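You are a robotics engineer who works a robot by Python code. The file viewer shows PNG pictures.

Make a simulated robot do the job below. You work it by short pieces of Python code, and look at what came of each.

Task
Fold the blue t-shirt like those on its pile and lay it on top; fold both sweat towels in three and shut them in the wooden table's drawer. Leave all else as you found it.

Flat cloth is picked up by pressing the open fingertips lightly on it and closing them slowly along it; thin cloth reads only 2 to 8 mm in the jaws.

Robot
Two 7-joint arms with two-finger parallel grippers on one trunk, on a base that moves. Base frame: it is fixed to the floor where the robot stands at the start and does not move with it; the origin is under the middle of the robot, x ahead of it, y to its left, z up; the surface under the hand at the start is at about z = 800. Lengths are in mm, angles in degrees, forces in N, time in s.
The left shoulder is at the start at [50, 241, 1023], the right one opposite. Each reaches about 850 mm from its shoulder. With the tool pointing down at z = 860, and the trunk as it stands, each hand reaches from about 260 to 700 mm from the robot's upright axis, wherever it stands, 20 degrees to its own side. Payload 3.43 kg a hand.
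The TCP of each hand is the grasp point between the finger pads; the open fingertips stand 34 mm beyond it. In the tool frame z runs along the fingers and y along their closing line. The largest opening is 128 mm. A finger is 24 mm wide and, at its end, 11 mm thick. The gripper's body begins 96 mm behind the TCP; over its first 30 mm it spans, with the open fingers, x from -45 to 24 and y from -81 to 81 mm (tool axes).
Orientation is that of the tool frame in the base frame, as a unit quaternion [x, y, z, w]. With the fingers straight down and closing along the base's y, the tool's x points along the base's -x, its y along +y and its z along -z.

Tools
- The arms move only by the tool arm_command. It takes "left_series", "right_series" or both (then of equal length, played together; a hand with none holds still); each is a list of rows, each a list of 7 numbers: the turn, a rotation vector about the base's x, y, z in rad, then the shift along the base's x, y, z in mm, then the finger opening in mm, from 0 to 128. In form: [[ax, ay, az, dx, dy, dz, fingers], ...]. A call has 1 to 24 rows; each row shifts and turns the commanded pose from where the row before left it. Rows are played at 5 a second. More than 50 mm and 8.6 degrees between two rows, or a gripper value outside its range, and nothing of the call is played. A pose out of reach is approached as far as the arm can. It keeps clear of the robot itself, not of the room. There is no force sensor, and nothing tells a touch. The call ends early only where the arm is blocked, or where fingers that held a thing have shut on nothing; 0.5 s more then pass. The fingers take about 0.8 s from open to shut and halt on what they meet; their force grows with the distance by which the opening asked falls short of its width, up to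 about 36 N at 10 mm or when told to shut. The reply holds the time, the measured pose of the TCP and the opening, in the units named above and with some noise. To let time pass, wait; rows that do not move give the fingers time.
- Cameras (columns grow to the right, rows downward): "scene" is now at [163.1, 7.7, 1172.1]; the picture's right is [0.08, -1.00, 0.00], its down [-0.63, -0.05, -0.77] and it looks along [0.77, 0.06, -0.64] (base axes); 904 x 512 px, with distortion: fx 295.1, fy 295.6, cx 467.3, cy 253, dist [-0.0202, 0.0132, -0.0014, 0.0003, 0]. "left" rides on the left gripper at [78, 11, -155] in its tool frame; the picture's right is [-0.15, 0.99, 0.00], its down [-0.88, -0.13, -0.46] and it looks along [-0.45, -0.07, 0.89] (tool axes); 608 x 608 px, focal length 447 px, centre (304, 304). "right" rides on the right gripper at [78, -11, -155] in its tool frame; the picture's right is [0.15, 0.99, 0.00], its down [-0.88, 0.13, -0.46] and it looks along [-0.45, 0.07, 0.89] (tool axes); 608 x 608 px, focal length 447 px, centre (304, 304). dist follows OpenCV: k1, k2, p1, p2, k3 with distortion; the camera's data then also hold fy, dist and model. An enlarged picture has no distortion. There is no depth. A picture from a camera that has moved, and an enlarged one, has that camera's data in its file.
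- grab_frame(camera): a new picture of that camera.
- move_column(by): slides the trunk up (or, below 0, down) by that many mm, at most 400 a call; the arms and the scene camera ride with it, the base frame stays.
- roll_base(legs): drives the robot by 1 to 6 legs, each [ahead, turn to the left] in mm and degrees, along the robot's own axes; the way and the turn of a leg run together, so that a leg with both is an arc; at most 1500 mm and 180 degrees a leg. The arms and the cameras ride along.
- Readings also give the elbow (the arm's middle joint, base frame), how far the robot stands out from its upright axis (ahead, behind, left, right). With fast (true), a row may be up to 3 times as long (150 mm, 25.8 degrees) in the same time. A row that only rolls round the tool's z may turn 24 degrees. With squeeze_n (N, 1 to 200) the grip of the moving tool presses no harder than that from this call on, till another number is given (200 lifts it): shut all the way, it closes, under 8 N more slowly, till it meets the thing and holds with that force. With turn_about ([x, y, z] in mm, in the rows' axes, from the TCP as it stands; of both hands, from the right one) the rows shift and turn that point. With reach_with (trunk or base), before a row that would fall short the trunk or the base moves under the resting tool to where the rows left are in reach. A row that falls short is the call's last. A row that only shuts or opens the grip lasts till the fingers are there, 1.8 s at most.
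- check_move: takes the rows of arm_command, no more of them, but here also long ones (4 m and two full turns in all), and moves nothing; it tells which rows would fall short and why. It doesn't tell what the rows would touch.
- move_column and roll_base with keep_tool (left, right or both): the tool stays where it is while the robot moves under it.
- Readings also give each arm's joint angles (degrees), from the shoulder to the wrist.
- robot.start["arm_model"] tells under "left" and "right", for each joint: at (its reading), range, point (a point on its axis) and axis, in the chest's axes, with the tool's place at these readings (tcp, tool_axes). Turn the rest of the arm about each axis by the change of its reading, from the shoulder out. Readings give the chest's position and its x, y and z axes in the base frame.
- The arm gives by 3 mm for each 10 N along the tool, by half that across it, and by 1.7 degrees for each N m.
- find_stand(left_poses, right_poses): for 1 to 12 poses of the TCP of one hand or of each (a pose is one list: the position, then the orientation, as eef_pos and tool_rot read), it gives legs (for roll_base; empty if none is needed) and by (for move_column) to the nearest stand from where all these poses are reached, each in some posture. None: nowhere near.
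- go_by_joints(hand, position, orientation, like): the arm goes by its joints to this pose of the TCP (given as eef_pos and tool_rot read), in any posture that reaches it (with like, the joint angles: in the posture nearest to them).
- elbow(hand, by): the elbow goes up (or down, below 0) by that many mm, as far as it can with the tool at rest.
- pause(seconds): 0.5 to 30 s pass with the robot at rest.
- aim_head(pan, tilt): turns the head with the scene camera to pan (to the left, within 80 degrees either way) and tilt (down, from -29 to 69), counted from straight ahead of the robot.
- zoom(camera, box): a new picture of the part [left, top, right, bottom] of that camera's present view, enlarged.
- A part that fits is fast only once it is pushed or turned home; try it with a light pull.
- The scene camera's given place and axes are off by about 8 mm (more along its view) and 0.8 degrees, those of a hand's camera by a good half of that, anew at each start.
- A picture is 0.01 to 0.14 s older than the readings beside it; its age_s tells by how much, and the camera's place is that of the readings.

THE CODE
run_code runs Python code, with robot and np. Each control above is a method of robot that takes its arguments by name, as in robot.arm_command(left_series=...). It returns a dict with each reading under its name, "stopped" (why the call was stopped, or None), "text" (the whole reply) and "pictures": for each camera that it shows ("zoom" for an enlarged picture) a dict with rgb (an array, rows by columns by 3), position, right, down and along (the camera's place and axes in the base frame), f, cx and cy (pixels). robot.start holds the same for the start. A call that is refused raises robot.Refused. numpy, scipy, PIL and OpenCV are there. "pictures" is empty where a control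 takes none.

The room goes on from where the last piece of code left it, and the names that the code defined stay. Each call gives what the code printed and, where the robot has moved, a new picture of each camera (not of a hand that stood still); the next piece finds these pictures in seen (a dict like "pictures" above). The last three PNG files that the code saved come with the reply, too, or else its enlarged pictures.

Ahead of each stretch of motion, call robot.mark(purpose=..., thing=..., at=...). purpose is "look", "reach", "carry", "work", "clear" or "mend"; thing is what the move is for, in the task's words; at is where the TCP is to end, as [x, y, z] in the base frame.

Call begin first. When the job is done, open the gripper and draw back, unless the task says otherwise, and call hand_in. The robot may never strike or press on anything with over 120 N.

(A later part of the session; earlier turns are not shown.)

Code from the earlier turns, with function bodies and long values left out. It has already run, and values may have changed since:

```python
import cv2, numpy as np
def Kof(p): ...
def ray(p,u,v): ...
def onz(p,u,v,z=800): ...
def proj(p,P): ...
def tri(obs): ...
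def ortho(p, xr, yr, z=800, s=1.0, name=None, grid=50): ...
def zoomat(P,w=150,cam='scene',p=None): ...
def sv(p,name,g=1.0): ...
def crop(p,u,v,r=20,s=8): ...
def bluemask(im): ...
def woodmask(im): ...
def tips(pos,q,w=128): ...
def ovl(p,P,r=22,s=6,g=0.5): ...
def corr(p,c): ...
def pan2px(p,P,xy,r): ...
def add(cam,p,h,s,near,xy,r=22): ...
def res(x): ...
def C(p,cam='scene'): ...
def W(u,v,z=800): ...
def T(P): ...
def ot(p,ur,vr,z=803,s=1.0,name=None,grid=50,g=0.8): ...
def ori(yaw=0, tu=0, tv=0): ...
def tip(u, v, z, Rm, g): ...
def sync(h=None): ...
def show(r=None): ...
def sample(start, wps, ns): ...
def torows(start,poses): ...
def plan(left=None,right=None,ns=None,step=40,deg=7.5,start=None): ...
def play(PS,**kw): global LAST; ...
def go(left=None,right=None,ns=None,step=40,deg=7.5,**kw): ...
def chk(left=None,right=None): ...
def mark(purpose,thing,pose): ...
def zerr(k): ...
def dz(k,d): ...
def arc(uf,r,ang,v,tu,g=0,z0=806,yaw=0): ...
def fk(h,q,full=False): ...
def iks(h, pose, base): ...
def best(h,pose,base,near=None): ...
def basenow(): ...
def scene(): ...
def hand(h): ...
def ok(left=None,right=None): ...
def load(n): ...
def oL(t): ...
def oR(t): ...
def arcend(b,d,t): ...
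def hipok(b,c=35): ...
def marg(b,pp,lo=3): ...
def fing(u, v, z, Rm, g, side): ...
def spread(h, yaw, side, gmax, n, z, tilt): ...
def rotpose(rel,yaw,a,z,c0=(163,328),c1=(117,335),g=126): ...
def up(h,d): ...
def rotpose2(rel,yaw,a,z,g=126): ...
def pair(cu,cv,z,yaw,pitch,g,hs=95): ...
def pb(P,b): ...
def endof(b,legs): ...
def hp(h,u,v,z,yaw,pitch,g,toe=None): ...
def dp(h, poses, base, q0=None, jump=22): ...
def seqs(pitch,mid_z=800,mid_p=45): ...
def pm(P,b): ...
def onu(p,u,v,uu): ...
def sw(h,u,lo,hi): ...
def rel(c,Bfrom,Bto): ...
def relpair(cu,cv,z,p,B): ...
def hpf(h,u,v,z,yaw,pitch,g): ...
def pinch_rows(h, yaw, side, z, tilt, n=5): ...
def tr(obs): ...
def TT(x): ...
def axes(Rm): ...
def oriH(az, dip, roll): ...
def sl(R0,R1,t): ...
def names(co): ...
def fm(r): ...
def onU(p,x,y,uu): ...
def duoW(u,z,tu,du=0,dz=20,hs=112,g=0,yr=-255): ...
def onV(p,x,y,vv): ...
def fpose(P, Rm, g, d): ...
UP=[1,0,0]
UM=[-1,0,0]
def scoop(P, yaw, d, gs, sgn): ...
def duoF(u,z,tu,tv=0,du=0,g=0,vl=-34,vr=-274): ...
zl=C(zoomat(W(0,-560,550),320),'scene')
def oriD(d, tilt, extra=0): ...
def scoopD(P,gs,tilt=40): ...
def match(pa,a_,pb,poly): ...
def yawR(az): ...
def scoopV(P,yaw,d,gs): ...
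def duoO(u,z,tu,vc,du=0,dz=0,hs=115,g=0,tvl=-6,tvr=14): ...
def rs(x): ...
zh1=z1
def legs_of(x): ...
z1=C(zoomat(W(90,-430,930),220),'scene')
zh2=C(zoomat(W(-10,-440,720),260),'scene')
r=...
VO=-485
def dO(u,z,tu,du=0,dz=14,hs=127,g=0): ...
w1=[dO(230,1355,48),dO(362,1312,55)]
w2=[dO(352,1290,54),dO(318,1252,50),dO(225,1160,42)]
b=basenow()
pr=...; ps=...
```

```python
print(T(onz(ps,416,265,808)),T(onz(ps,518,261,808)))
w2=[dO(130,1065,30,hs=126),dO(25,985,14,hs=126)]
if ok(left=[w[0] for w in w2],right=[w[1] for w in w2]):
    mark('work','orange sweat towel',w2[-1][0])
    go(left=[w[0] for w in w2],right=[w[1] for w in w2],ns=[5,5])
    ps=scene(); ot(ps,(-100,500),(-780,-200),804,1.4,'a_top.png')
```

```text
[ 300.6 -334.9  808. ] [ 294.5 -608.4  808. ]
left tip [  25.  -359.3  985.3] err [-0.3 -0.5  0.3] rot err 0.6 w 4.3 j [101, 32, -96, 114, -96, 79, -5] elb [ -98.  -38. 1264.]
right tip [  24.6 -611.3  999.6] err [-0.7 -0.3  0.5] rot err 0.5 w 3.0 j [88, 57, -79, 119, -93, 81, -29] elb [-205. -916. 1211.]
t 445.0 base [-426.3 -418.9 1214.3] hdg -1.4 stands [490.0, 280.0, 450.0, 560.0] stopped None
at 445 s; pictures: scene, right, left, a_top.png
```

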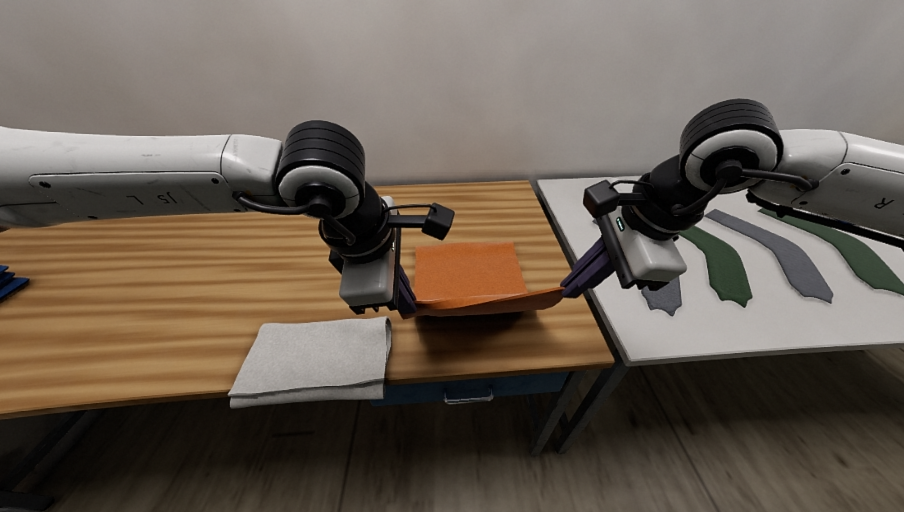

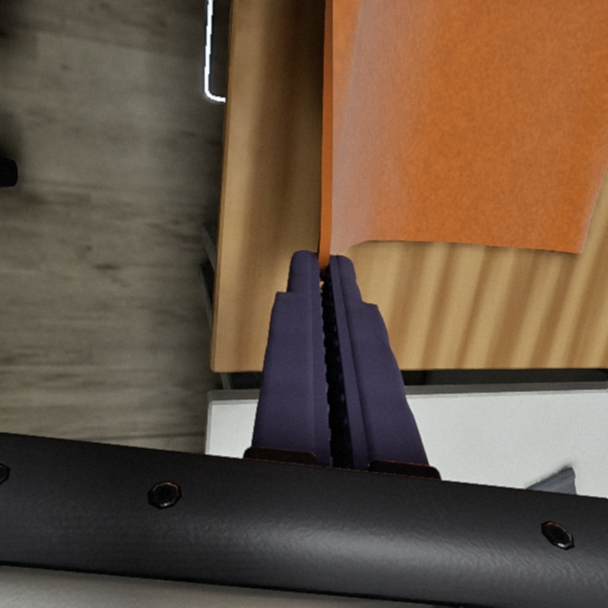

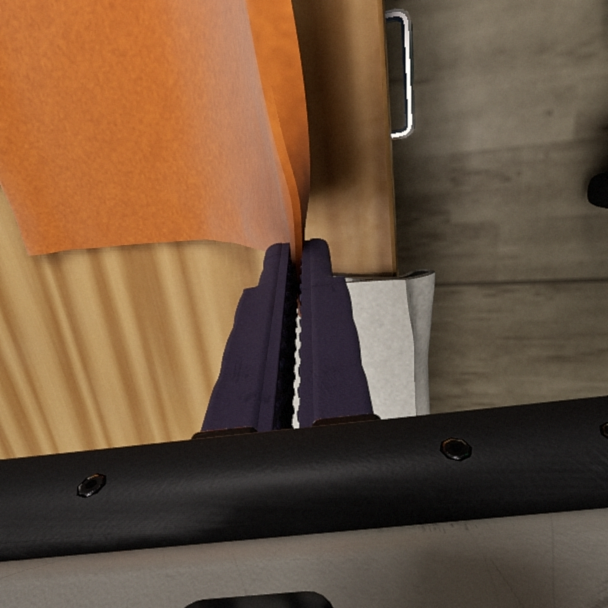

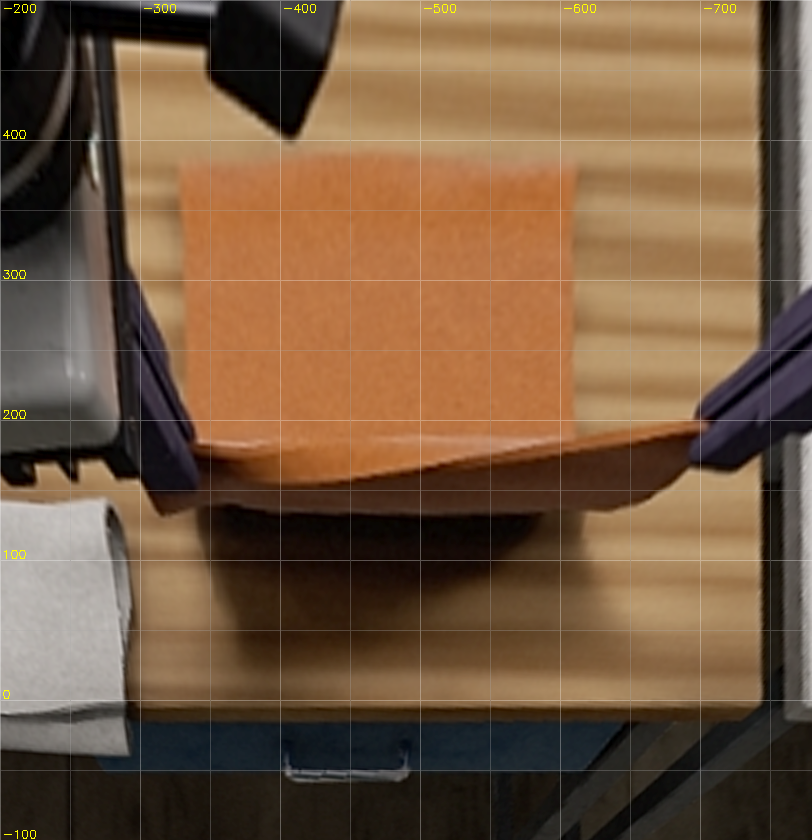

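```python
VO=-478
w2=[dO(-15,1015,9,hs=126),dO(-48,1045,5,hs=126)]
if ok(left=[w[0] for w in w2],right=[w[1] for w in w2]):
    mark('work','orange sweat towel',w2[-1][0])
    go(left=[w[0] for w in w2],right=[w[1] for w in w2],ns=[3,4])
    ps=scene(); ot(ps,(-100,500),(-780,-200),804,1.4,'a_top.png')
```

```text
left tip [ -48.  -352.3 1045.2] err [-0.2 -0.4  0.2] rot err 0.2 w 4.3 j [106, 34, -88, 119, -78, 87, -4] elb [-111.  -27. 1290.]
right tip [ -48.2 -604.5 1059.2] err [-0.3 -0.6  0.2] rot err 0.2 w 3.0 j [95, 57, -73, 123, -76, 93, -24] elb [-206. -916. 1235.]
t 447.2 base [-426.5 -419.  1214.3] hdg -1.4 stands [440.0, 280.0, 460.0, 560.0] stopped None
at 448 s; pictures: scene, right, left, a_top.png
```

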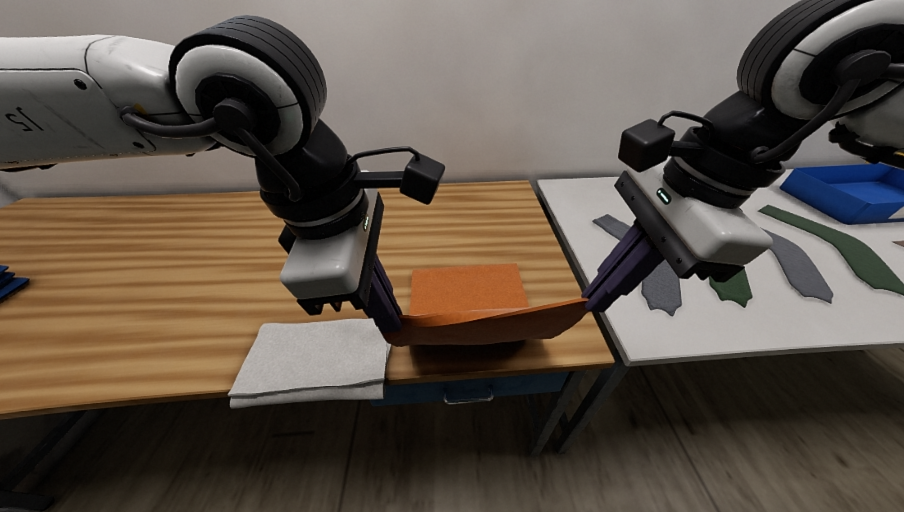

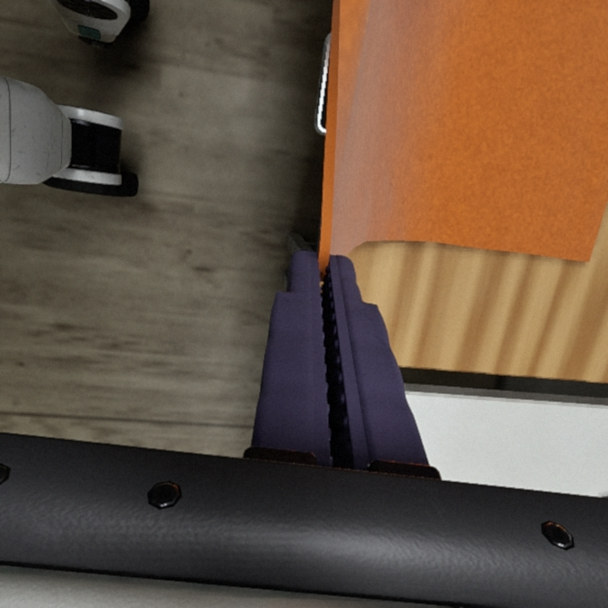

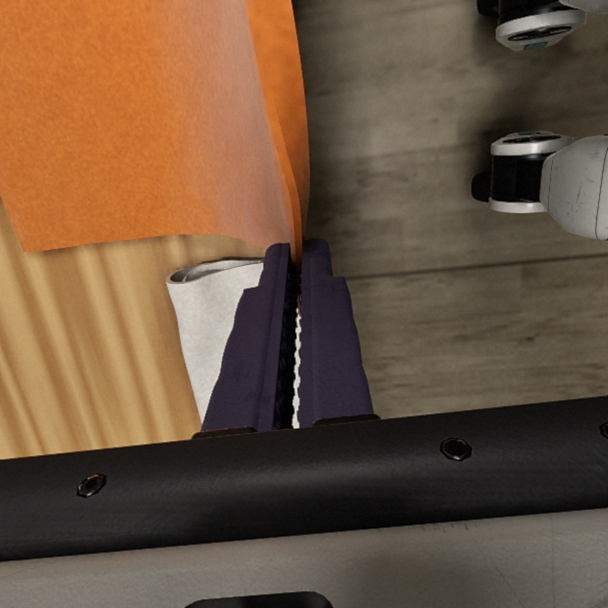

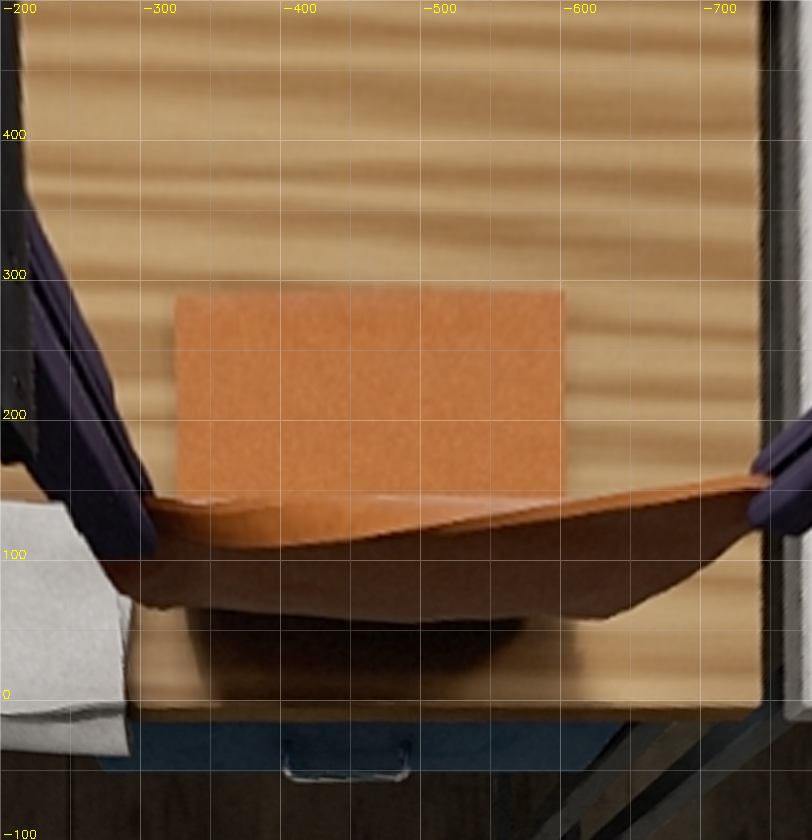

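```python
VO=-470
w2=[dO(-56,985,0,du=4,dz=12,hs=125),dO(-48,935,-5,du=8,dz=10,hs=125),dO(0,893,-15,du=12,dz=6,hs=125)]
if ok(left=[w[0] for w in w2],right=[w[1] for w in w2]):
    mark('work','orange sweat towel',w2[-1][0])
    go(left=[w[0] for w in w2],right=[w[1] for w in w2],ns=[3,3,3])
    LAST=robot.roll_base(legs=[[122,0]],keep_tool='both'); show(); sync()
    w3=[dO(48,855,-30,du=15,dz=2,hs=125),dO(78,819,-42,du=17,dz=0,hs=125)]
    if ok(left=[w[0] for w in w3],right=[w[1] for w in w3]):
        mark('work','orange sweat towel',w3[-1][0])
        go(left=[w[0] for w in w3],right=[w[1] for w in w3],ns=[3,4])
        ps=scene(); ot(ps,(-100,400),(-720,-220),808,1.6,'a_top.png')
```

```text
left tip [  -0.8 -345.3  893.1] err [-0.9 -0.4  0.1] rot err 0.3 w 4.3 j [87, 27, -97, 89, -76, 83, -29] elb [ -84.  -61. 1197.]
right tip [  10.9 -595.1  898.8] err [-1.1 -0.3 -0.2] rot err 0.3 w 3.0 j [79, 40, -85, 88, -79, 90, -44] elb [-143. -853. 1168.]
t 450.3 base [-426.7 -419.  1213.8] hdg -1.4 stands [570.0, 280.0, 430.0, 490.0] stopped None
left tip [  -2.3 -345.6  893. ] err [-2.4 -0.6  0. ] rot err 0.1 w 4.3 j [88, 35, -100, 117, -80, 77, -9] elb [  17.  -25. 1202.]
right tip [   8.9 -595.3  899. ] err [-3.2 -0.5 -0. ] rot err 0.4 w 3.0 j [77, 54, -87, 119, -81, 84, -29] elb [ -77. -909. 1171.]
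t 453.6 base [-307.2 -421.8 1213. ] hdg -1.4 stands [440.0, 280.0, 470.0, 540.0] stopped None
left tip [  77.9 -345.7  818.6] err [-0.1 -0.8 -0.4] rot err 0.2 w 4.3 j [74, 13, -100, 53, -63, 98, -50] elb [  43. -139. 1123.]
right tip [  95.  -594.8  819.3] err [0.  0.2 0.3] rot err 0.1 w 3.0 j [70, 20, -91, 48, -70, 104, -63] elb [  14. -761. 1111.]
t 455.7 base [-307.1 -422.  1213.1] hdg -1.4 stands [640.0, 280.0, 360.0, 390.0] stopped None
at 456 s; pictures: scene, right, left, a_top.png
```

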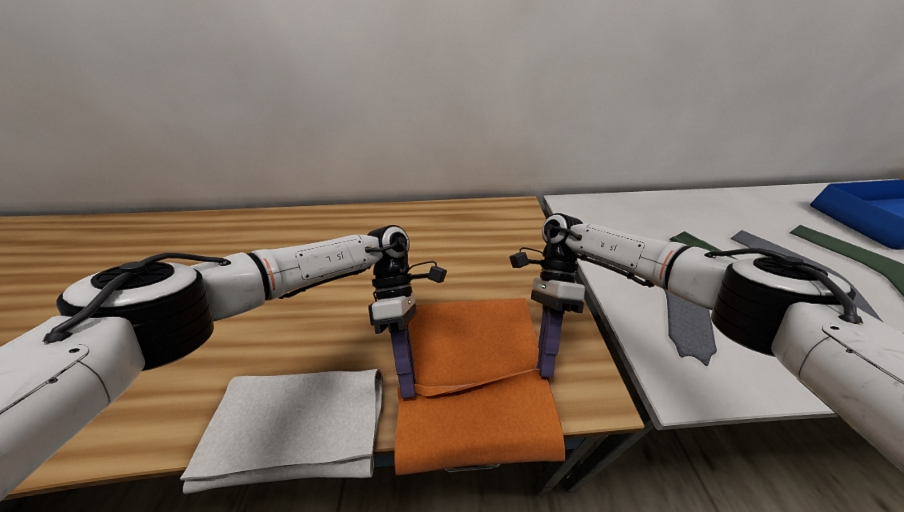

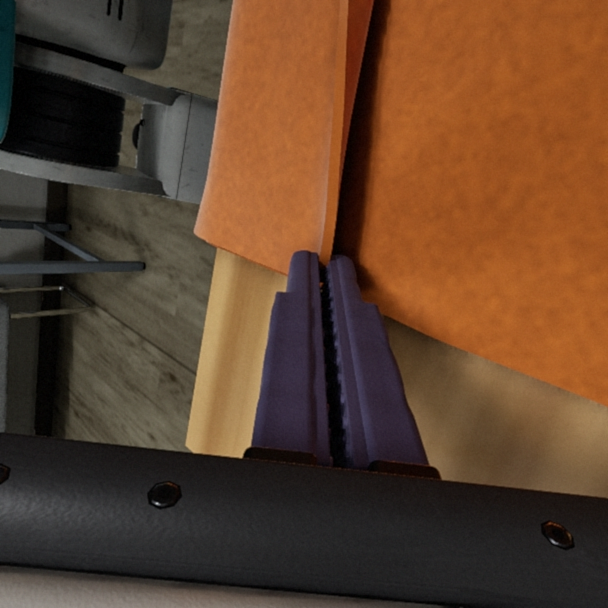

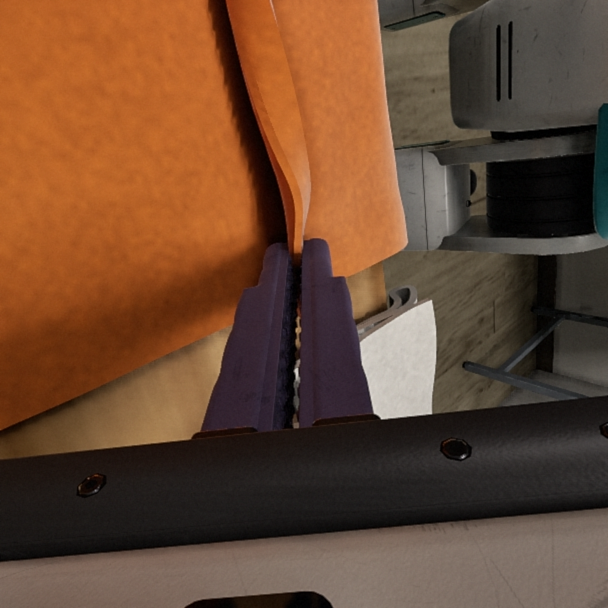

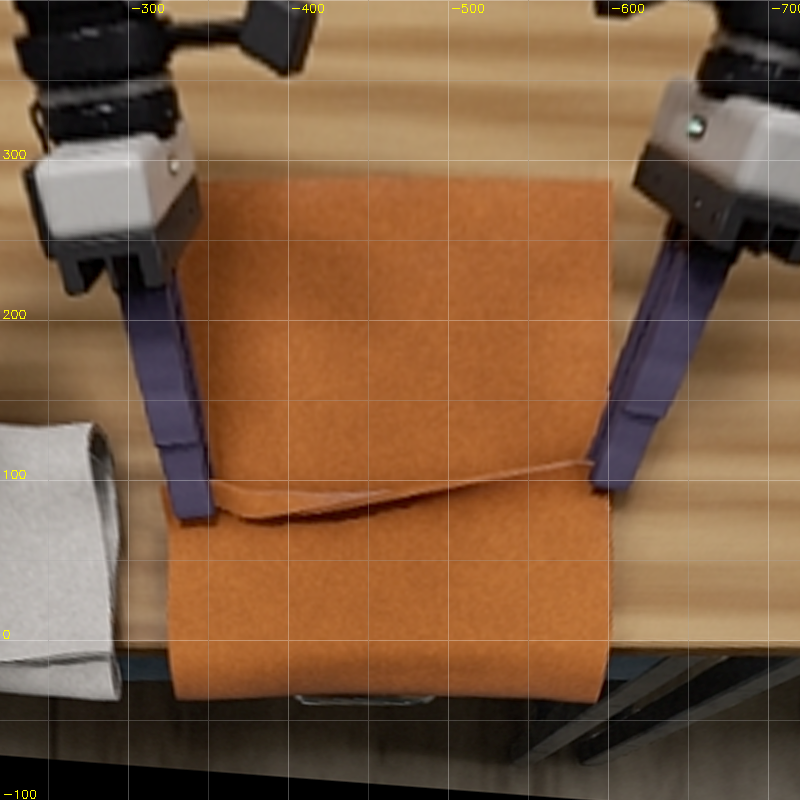

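```python
pl=hand('left'); pr=hand('right')
print(T(tri([(ps,397,473),(pl,408,248)])[0]),T(tri([(ps,563,461),(pr,195,233)])[0]))
oL1,oR1=ori(90,-42,-6),ori(-90,-42,12)
aL,aR=np.array([81,-345,817.]),np.array([97,-595,817.])
Lo=[fpose(aL,oL1,18,UP),fpose(aL+[24,0,1],oL1,18,UP),fpose(aL+[48,0,3],ori(90,-38,-6),20,UP),fpose(aL+[75,0,28],ori(90,-32,-5),34,UP)]
Ro=[fpose(aR,oR1,18,UP),fpose(aR+[18,0,1],oR1,20,UP),fpose(aR+[36,0,3],ori(-90,-38,12),22,UP),fpose(aR+[60,0,28],ori(-90,-32,10),34,UP)]
if ok(left=Lo,right=Ro):
    mark('clear','orange sweat towel',Lo[-1])
    go(left=Lo,right=Ro,ns=[3,2,2,2])
    ps=scene(); ot(ps,(-100,400),(-720,-220),808,1.6,'a_top.png')
```

```text
[ -31.  -323.4  792.8] [ -35.4 -601.3  786.7]
left tip [ 141.8 -344.4  853.4] err [ 0.2  0.1 -0.6] rot err 0.2 w 34.0 j [80, 11, -99, 50, -66, 97, -51] elb [  53. -148. 1157.]
right tip [ 142.6 -596.2  854.1] err [ 0.  -0.3  0.2] rot err 0.3 w 34.3 j [76, 22, -90, 53, -73, 101, -60] elb [  21. -770. 1143.]
t 458.2 base [-306.5 -421.9 1213. ] hdg -1.4 stands [650.0, 280.0, 350.0, 400.0] stopped None
at 458 s; pictures: scene, right, left, a_top.png
```

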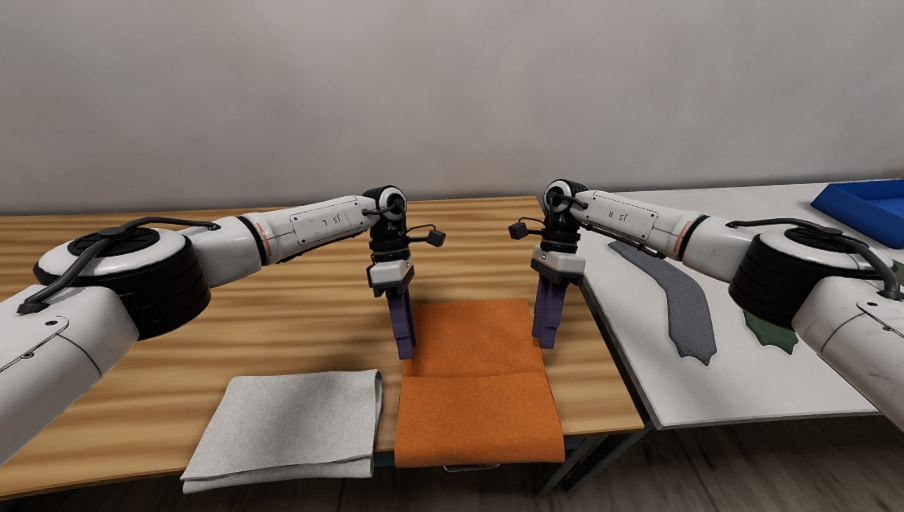

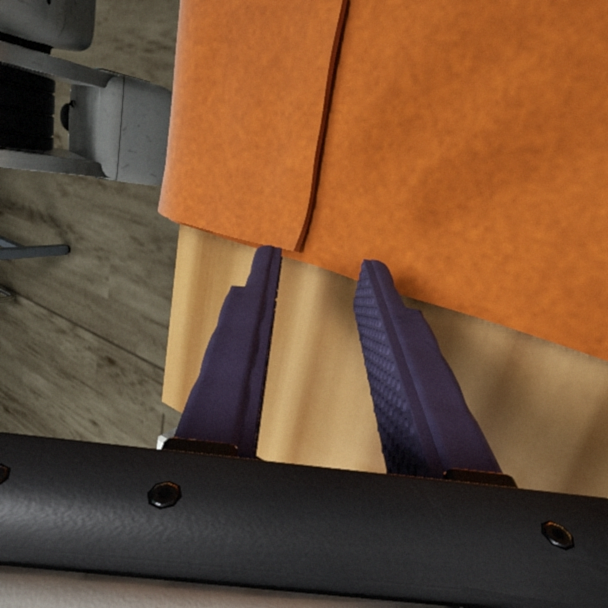

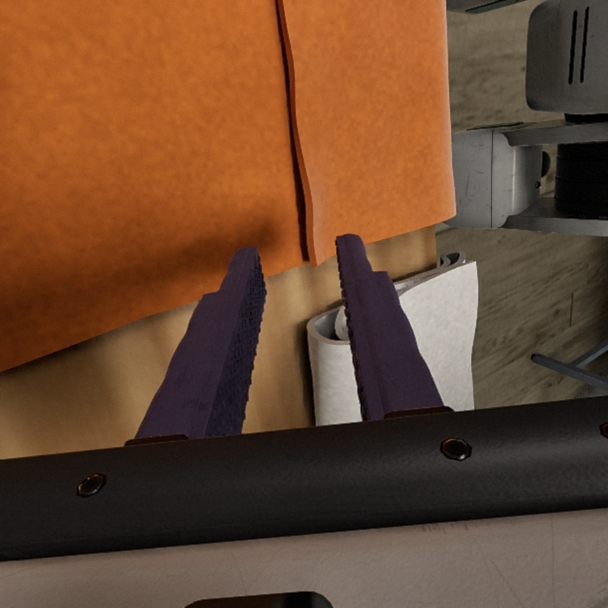

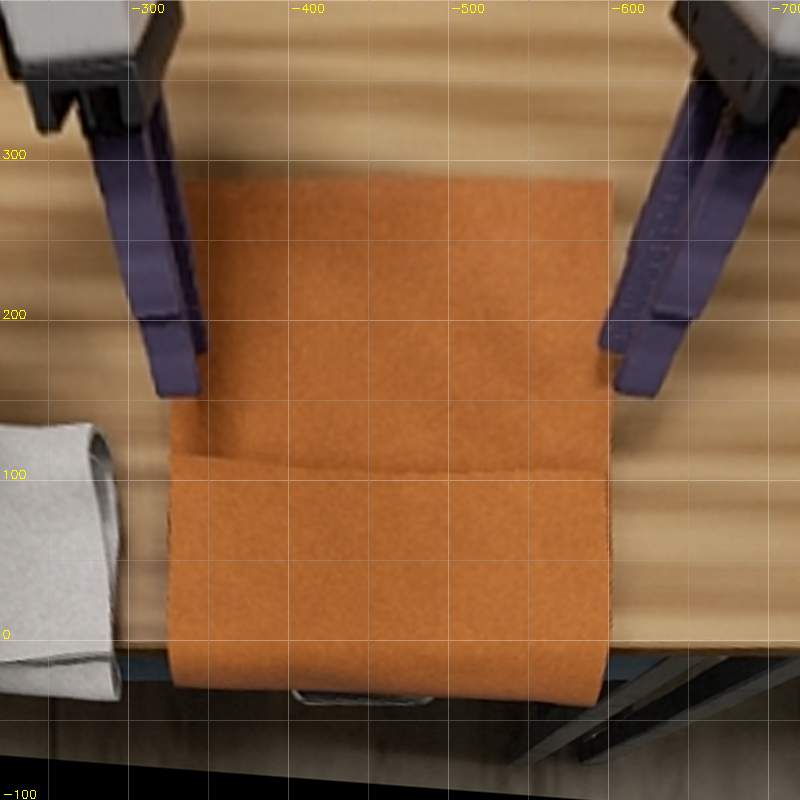

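```python
pL,pR=np.array([255,-344,802.3]),np.array([255,-584,802.3])
lh=scoop(pL+[0,0,40],90,UM,[48],-1); rh=scoop(pR+[0,0,40],-90,UM,[48],-1)
lm=tip(215,-344,865,ori(90,-17,-2),44); rm=tip(215,-590,865,ori(-90,-17,5),44)
if ok(left=[lm]+lh,right=[rm]+rh):
    mark('reach','orange sweat towel',lh[0])
    go(left=[lm]+lh,right=[rm]+rh)
    pr=hand('right'); pl=hand('left')
    ot(pl,(200,380),(-420,-260),804,3.5,'a_topl.png',grid=20)
    ot(pr,(200,380),(-660,-500),804,3.5,'a_topr.png',grid=20)
```

```text
left tip [ 279.4 -344.2  841.1] err [ 0.6 -0.3 -0. ] rot err 0.3 w 48.5 j [84, 7, -102, 45, -83, 79, -51] elb [  58. -173. 1178.]
right tip [ 279.6 -584.3  840.8] err [ 0.6 -0.2 -0.2] rot err 0.1 w 48.2 j [81, 15, -94, 49, -91, 82, -57] elb [  37. -730. 1165.]
t 459.8 base [-306.9 -422.  1213. ] hdg -1.4 stands [660.0, 280.0, 330.0, 360.0] stopped None
at 460 s; pictures: scene, right, left, a_topl.png, a_topr.png
```

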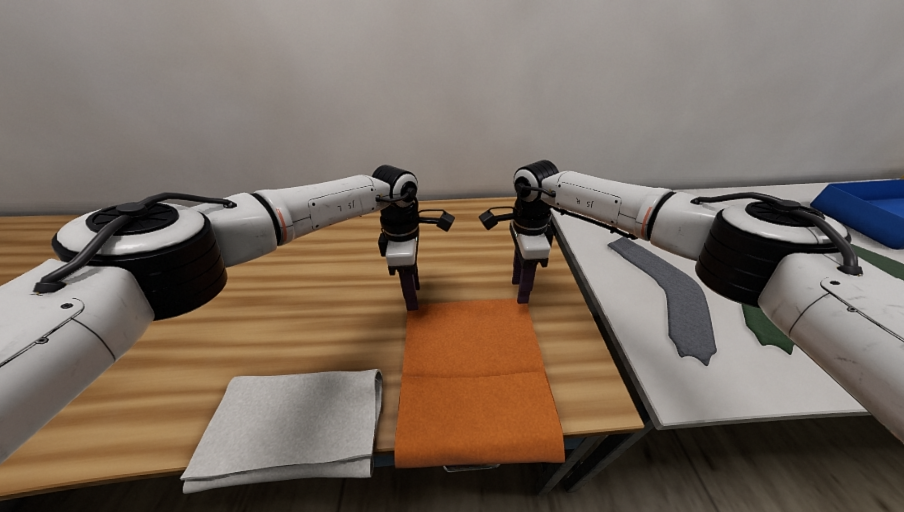

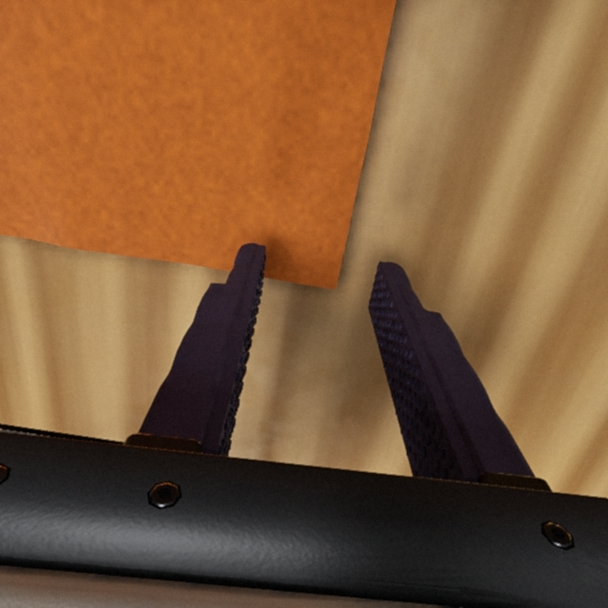

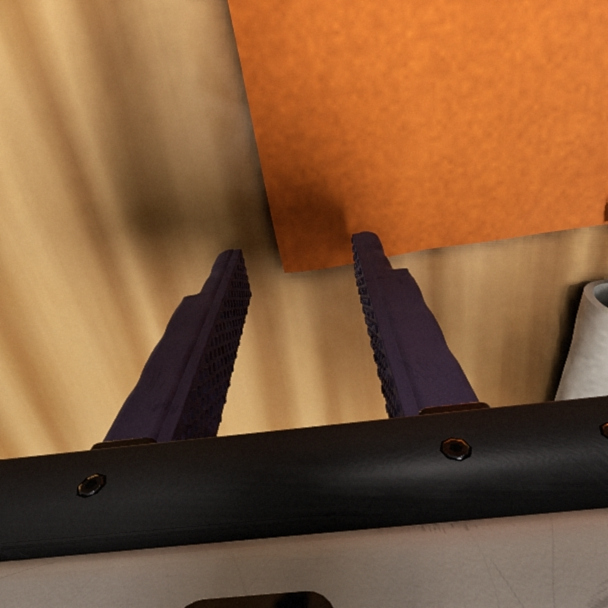

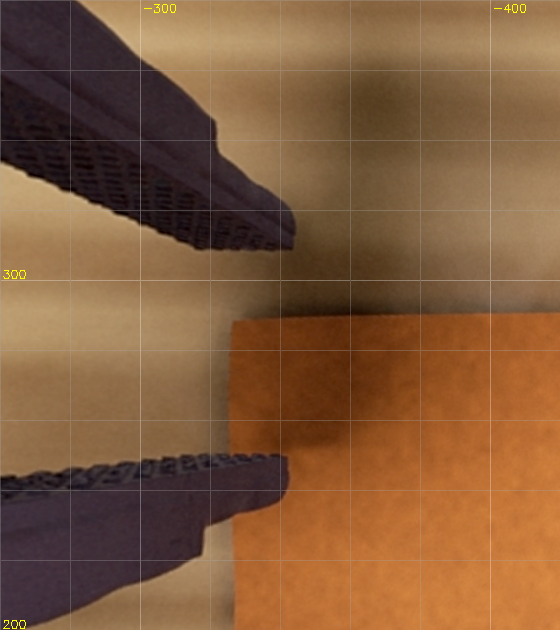

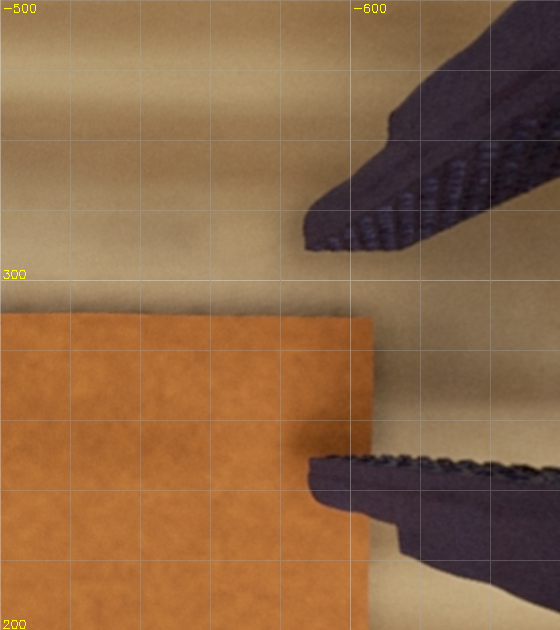

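```python
pL,pR=np.array([258,-344,802.3]),np.array([258,-587,802.3])
l0=scoop(pL,90,UM,[48],-1); r0=scoop(pR,-90,UM,[48],-1)
lh=scoop(pL+[0,0,12],90,UM,[48],-1); rh=scoop(pR+[0,0,12],-90,UM,[48],-1)
if ok(left=lh+l0,right=rh+r0):
    mark('reach','orange sweat towel',l0[0])
    go(left=lh+l0,right=rh+r0,ns=[2,2])
    gs=[40,32,24,16,8,0]
    lc=scoop(pL,90,UM,gs,-1); rc=scoop(pR,-90,UM,gs,-1)
    play({'left':lc+[lc[-1]],'right':rc+[rc[-1]]}); show()
    z3=C(zoomat(W(180,-465,810),200),'scene'); sv(z3,'a_z3.png',0.7)
    ps=scene(); ot(ps,(-100,400),(-720,-220),808,1.6,'a_top.png')
```

```text
left tip [ 281.8 -344.   802.1] err [-0.2 -0.   1.1] rot err 0.1 w 48.5 j [80, 4, -103, 39, -84, 76, -54] elb [  54. -187. 1155.]
right tip [ 282.3 -587.3  802.3] err [ 0.4 -0.2  1.3] rot err 0.2 w 48.2 j [77, 12, -95, 43, -92, 79, -60] elb [  35. -716. 1145.]
t 461.1 base [-307.3 -421.8 1213.2] hdg -1.4 stands [670.0, 280.0, 310.0, 350.0] stopped None
left tip [ 260.2 -344.3  803.3] err [ 0.1 -0.3  1.1] rot err 0.3 w 4.3 j [81, 8, -104, 49, -84, 76, -48] elb [  54. -164. 1160.]
right tip [ 261.  -586.7  803.5] err [0.9 0.4 1.3] rot err 0.2 w 4.3 j [78, 16, -95, 52, -92, 79, -55] elb [  31. -740. 1146.]
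t 462.6 base [-307.1 -421.8 1213. ] hdg -1.4 stands [650.0, 280.0, 340.0, 370.0] stopped None
at 463 s; pictures: scene, right, left, a_z3.png, a_top.png
```

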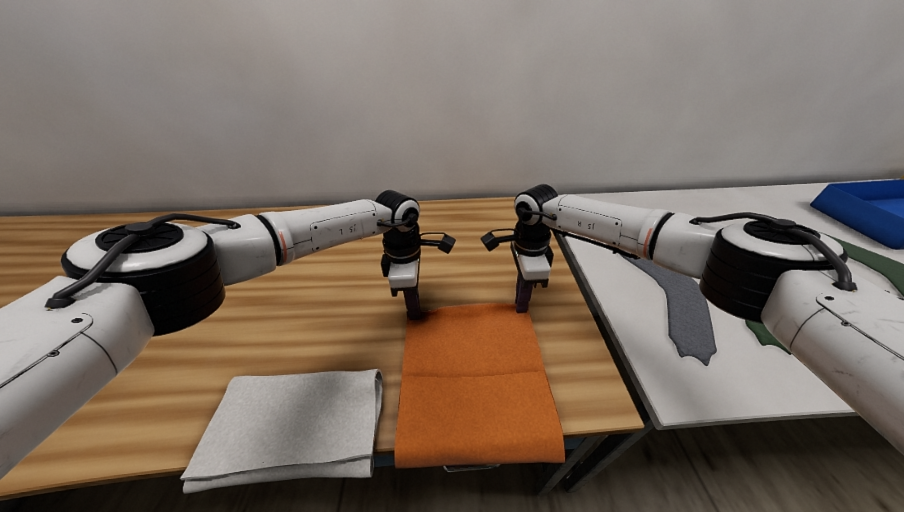

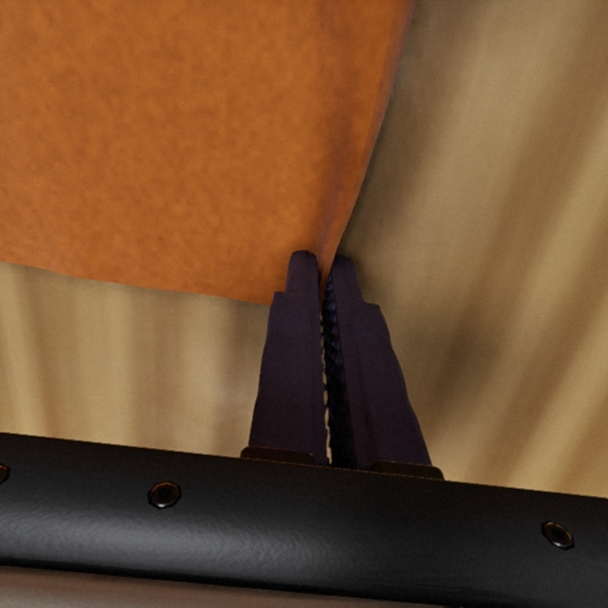

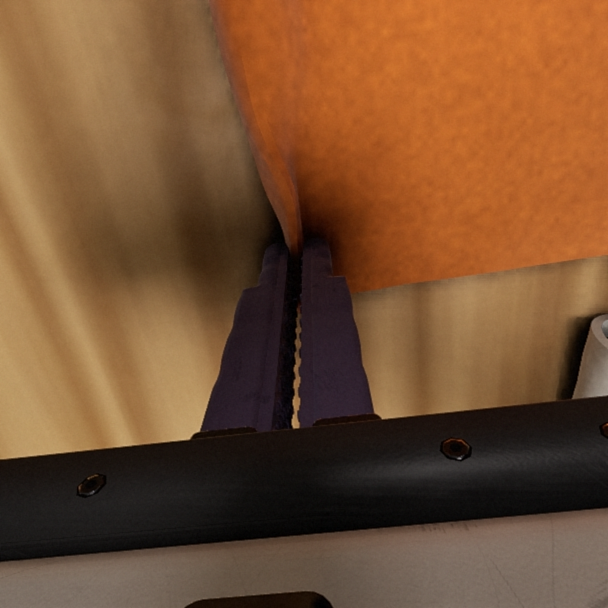

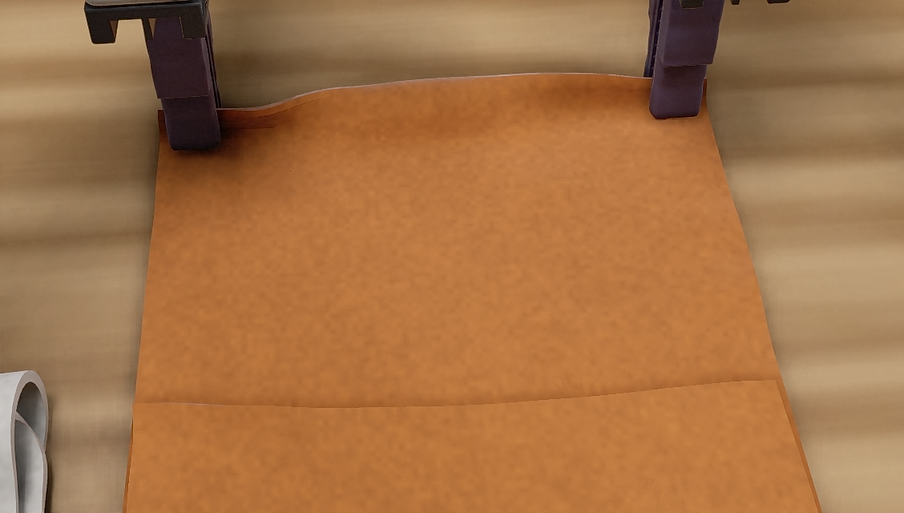

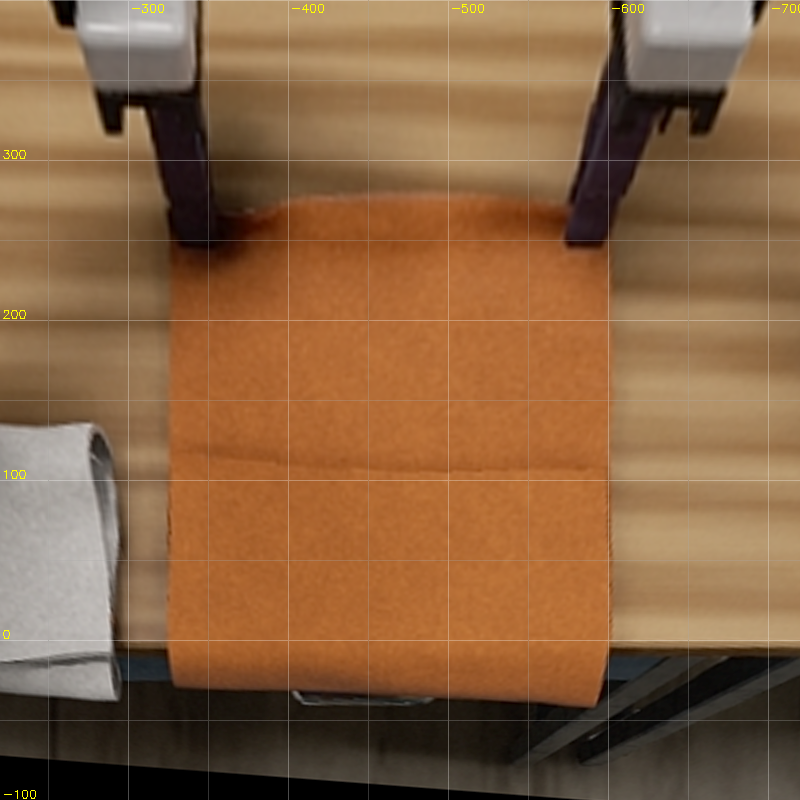

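```python
def dF(u,z,tu,tv=0,du=0,g=0): return duoF(u,z,tu,tv,du,g,vl=-344,vr=-586)
bb=(-545,-416,1213,-1.4)
for a_ in ((135,912,18),(60,885,28),(-3,822,35),(-55,845,30)):
    l_,r_=dF(*a_,5); print(a_,fm(best('left',l_,bb)),fm(best('right',r_,bb)))
wp=[dF(252,830,-4),dF(212,878,3,2,du=-2),dF(135,914,18,5,du=-5)]
Ls=[w[0] for w in wp]; Rs=[w[1] for w in wp]
if ok(left=Ls,right=Rs):
    mark('work','orange sweat towel',Ls[-1])
    go(left=Ls,right=Rs,ns=[2,3,3])
    LAST=robot.roll_base(legs=[[-235,0]],keep_tool='both'); show(); sync()
    wp=[dF(65,888,28,5,du=-7),dF(15,846,35,5,du=-9),dF(0,822,38,5,du=-10)]
    Ls=[w[0] for w in wp]; Rs=[w[1] for w in wp]
    if ok(left=Ls,right=Rs):
        mark('work','orange sweat towel',Ls[-1])
        go(left=Ls,right=Rs,ns=[3,3,2])
        ps=scene(); ot(ps,(-100,400),(-720,-220),812,1.6,'a_top.png')
```

```text
(135, 912, 18) (36, [86, 13, -91, 54, -101, 69, -46], 562) (44, [85, 21, -89, 56, -99, 69, -55], 557)
(60, 885, 28) (44, [86, 27, -101, 91, -120, 64, -15], 456) (46, [84, 38, -98, 94, -118, 60, -26], 446)
(-3, 822, 35) (22, [92, 23, -125, 106, -141, 57, 20], 400) (19, [90, 38, -124, 109, -145, 50, 9], 387)
(-55, 845, 30) (28, [90, 29, -117, 116, -136, 65, 15], 359) (25, [94, 43, -122, 119, -137, 56, 5], 343)
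left tip [ 135.6 -344.7  914.1] err [ 0.9 -0.6  0.2] rot err 0.5 w 4.3 j [100, 34, -109, 120, -108, 69, 3] elb [  19.  -33. 1252.]
right tip [ 130.4 -586.3  914.1] err [ 0.5 -0.5  0.1] rot err 0.3 w 4.3 j [88, 50, -96, 125, -112, 75, -13] elb [ -53. -892. 1201.]
t 464.8 base [-306.2 -422.  1212.7] hdg -1.4 stands [460.0, 280.0, 460.0, 530.0] stopped None
left tip [ 136.8 -345.3  914.1] err [ 1.7 -1.2  0.1] rot err 0.4 w 4.3 j [91, 13, -102, 56, -92, 64, -44] elb [-176. -132. 1215.]
right tip [ 131.7 -586.7  913.9] err [ 1.7 -0.7 -0.1] rot err 0.2 w 4.3 j [86, 23, -91, 60, -99, 68, -53] elb [-207. -768. 1193.]
t 470.2 base [-540.1 -416.  1215.8] hdg -1.5 stands [700.0, 280.0, 360.0, 410.0] stopped None
left tip [  -0.7 -344.3  822.3] err [-0.6 -0.2  0.4] rot err 0.5 w 4.3 j [82, 28, -116, 107, -149, 63, 16] elb [-202.  -55. 1168.]
right tip [ -10.5 -586.1  822.1] err [-0.5 -0.1  0.1] rot err 0.2 w 4.3 j [70, 45, -101, 113, -154, 60, -3] elb [-286. -871. 1131.]
t 472.5 base [-540.4 -415.9 1215.8] hdg -1.5 stands [550.0, 280.0, 440.0, 510.0] stopped None
at 472 s; pictures: scene, right, left, a_top.png
```

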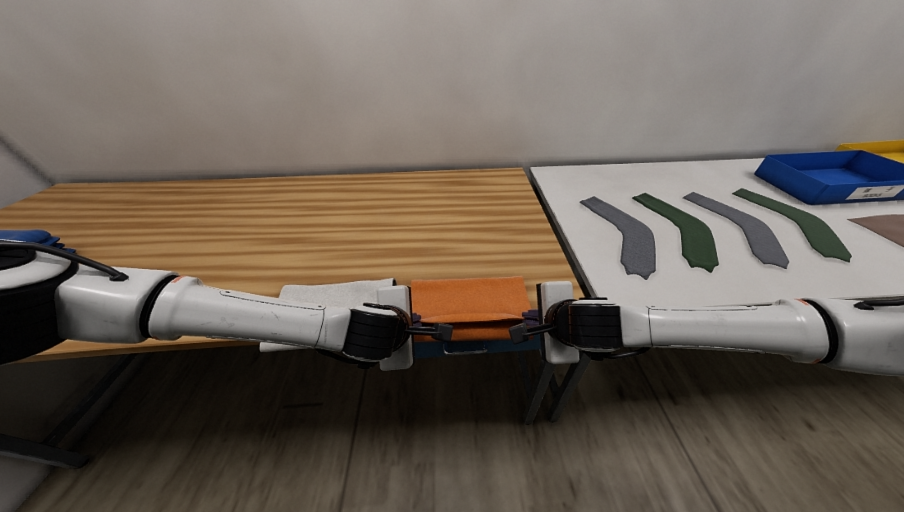

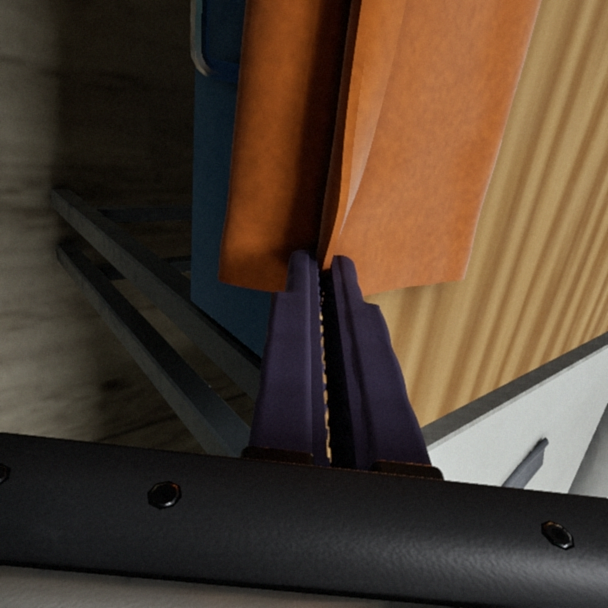

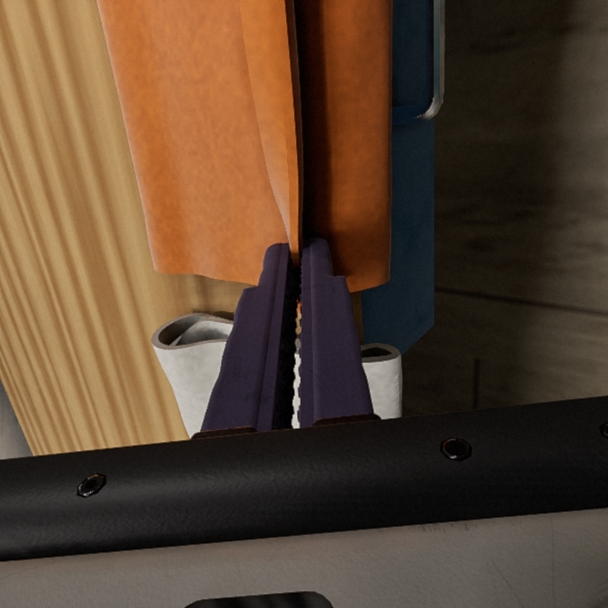

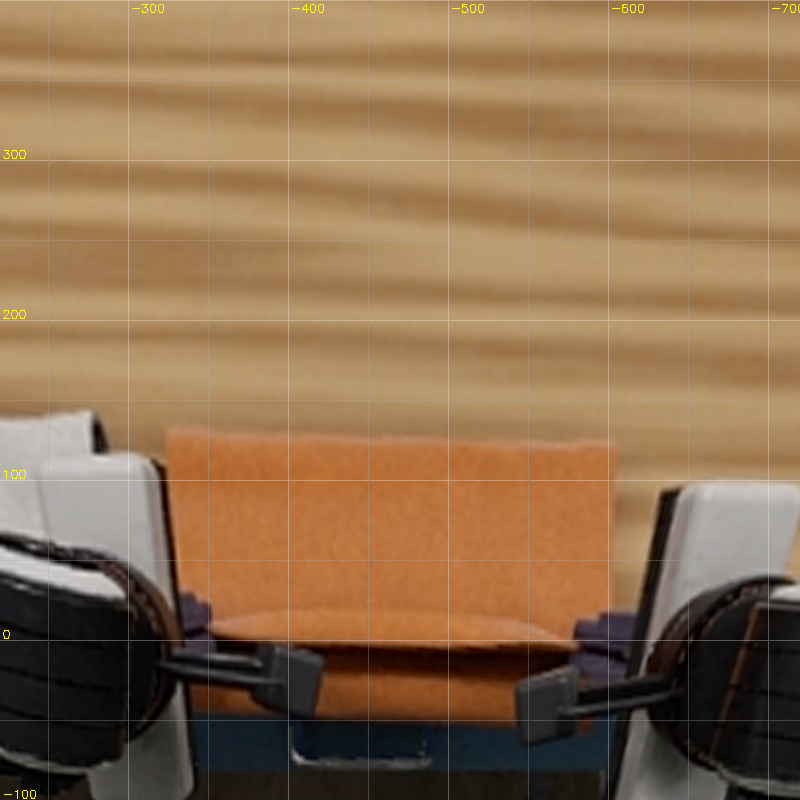

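```python
oL2,oR2=ori(90,40,-4),ori(-90,40,4)
aL,aR=np.array([-4,-344,820.]),np.array([-14,-586,819.])
Lo=[fpose(aL,oL2,18,UM),fpose(aL+[-22,0,-2],oL2,18,UM),fpose(aL+[-46,0,-4],oL2,20,UM),fpose(aL+[-75,0,25],ori(90,35,-3),30,UM)]
Ro=[fpose(aR,oR2,18,UM),fpose(aR+[-22,0,-2],oR2,18,UM),fpose(aR+[-46,0,-4],oR2,20,UM),fpose(aR+[-75,0,25],ori(-90,35,3),30,UM)]
if ok(left=Lo,right=Ro):
    mark('clear','orange sweat towel',Lo[-1])
    go(left=Lo,right=Ro,ns=[3,2,2,2])
    ps=scene(); ot(ps,(-100,300),(-720,-220),812,1.6,'a_top.png')
```

```text
left tip [ -67.5 -343.1  853.7] err [-0.9  0.8 -0. ] rot err 0.4 w 29.7 j [86, 29, -115, 121, -145, 75, 20] elb [-202.  -50. 1186.]
right tip [ -77.  -586.1  852.8] err [-0.4  0.2  0.2] rot err 0.2 w 29.7 j [71, 49, -101, 128, -151, 73, 0] elb [-296. -884. 1142.]
t 474.9 base [-540.3 -416.  1215.5] hdg -1.5 stands [490.0, 280.0, 440.0, 520.0] stopped None
at 475 s; pictures: scene, right, left, a_top.png
```

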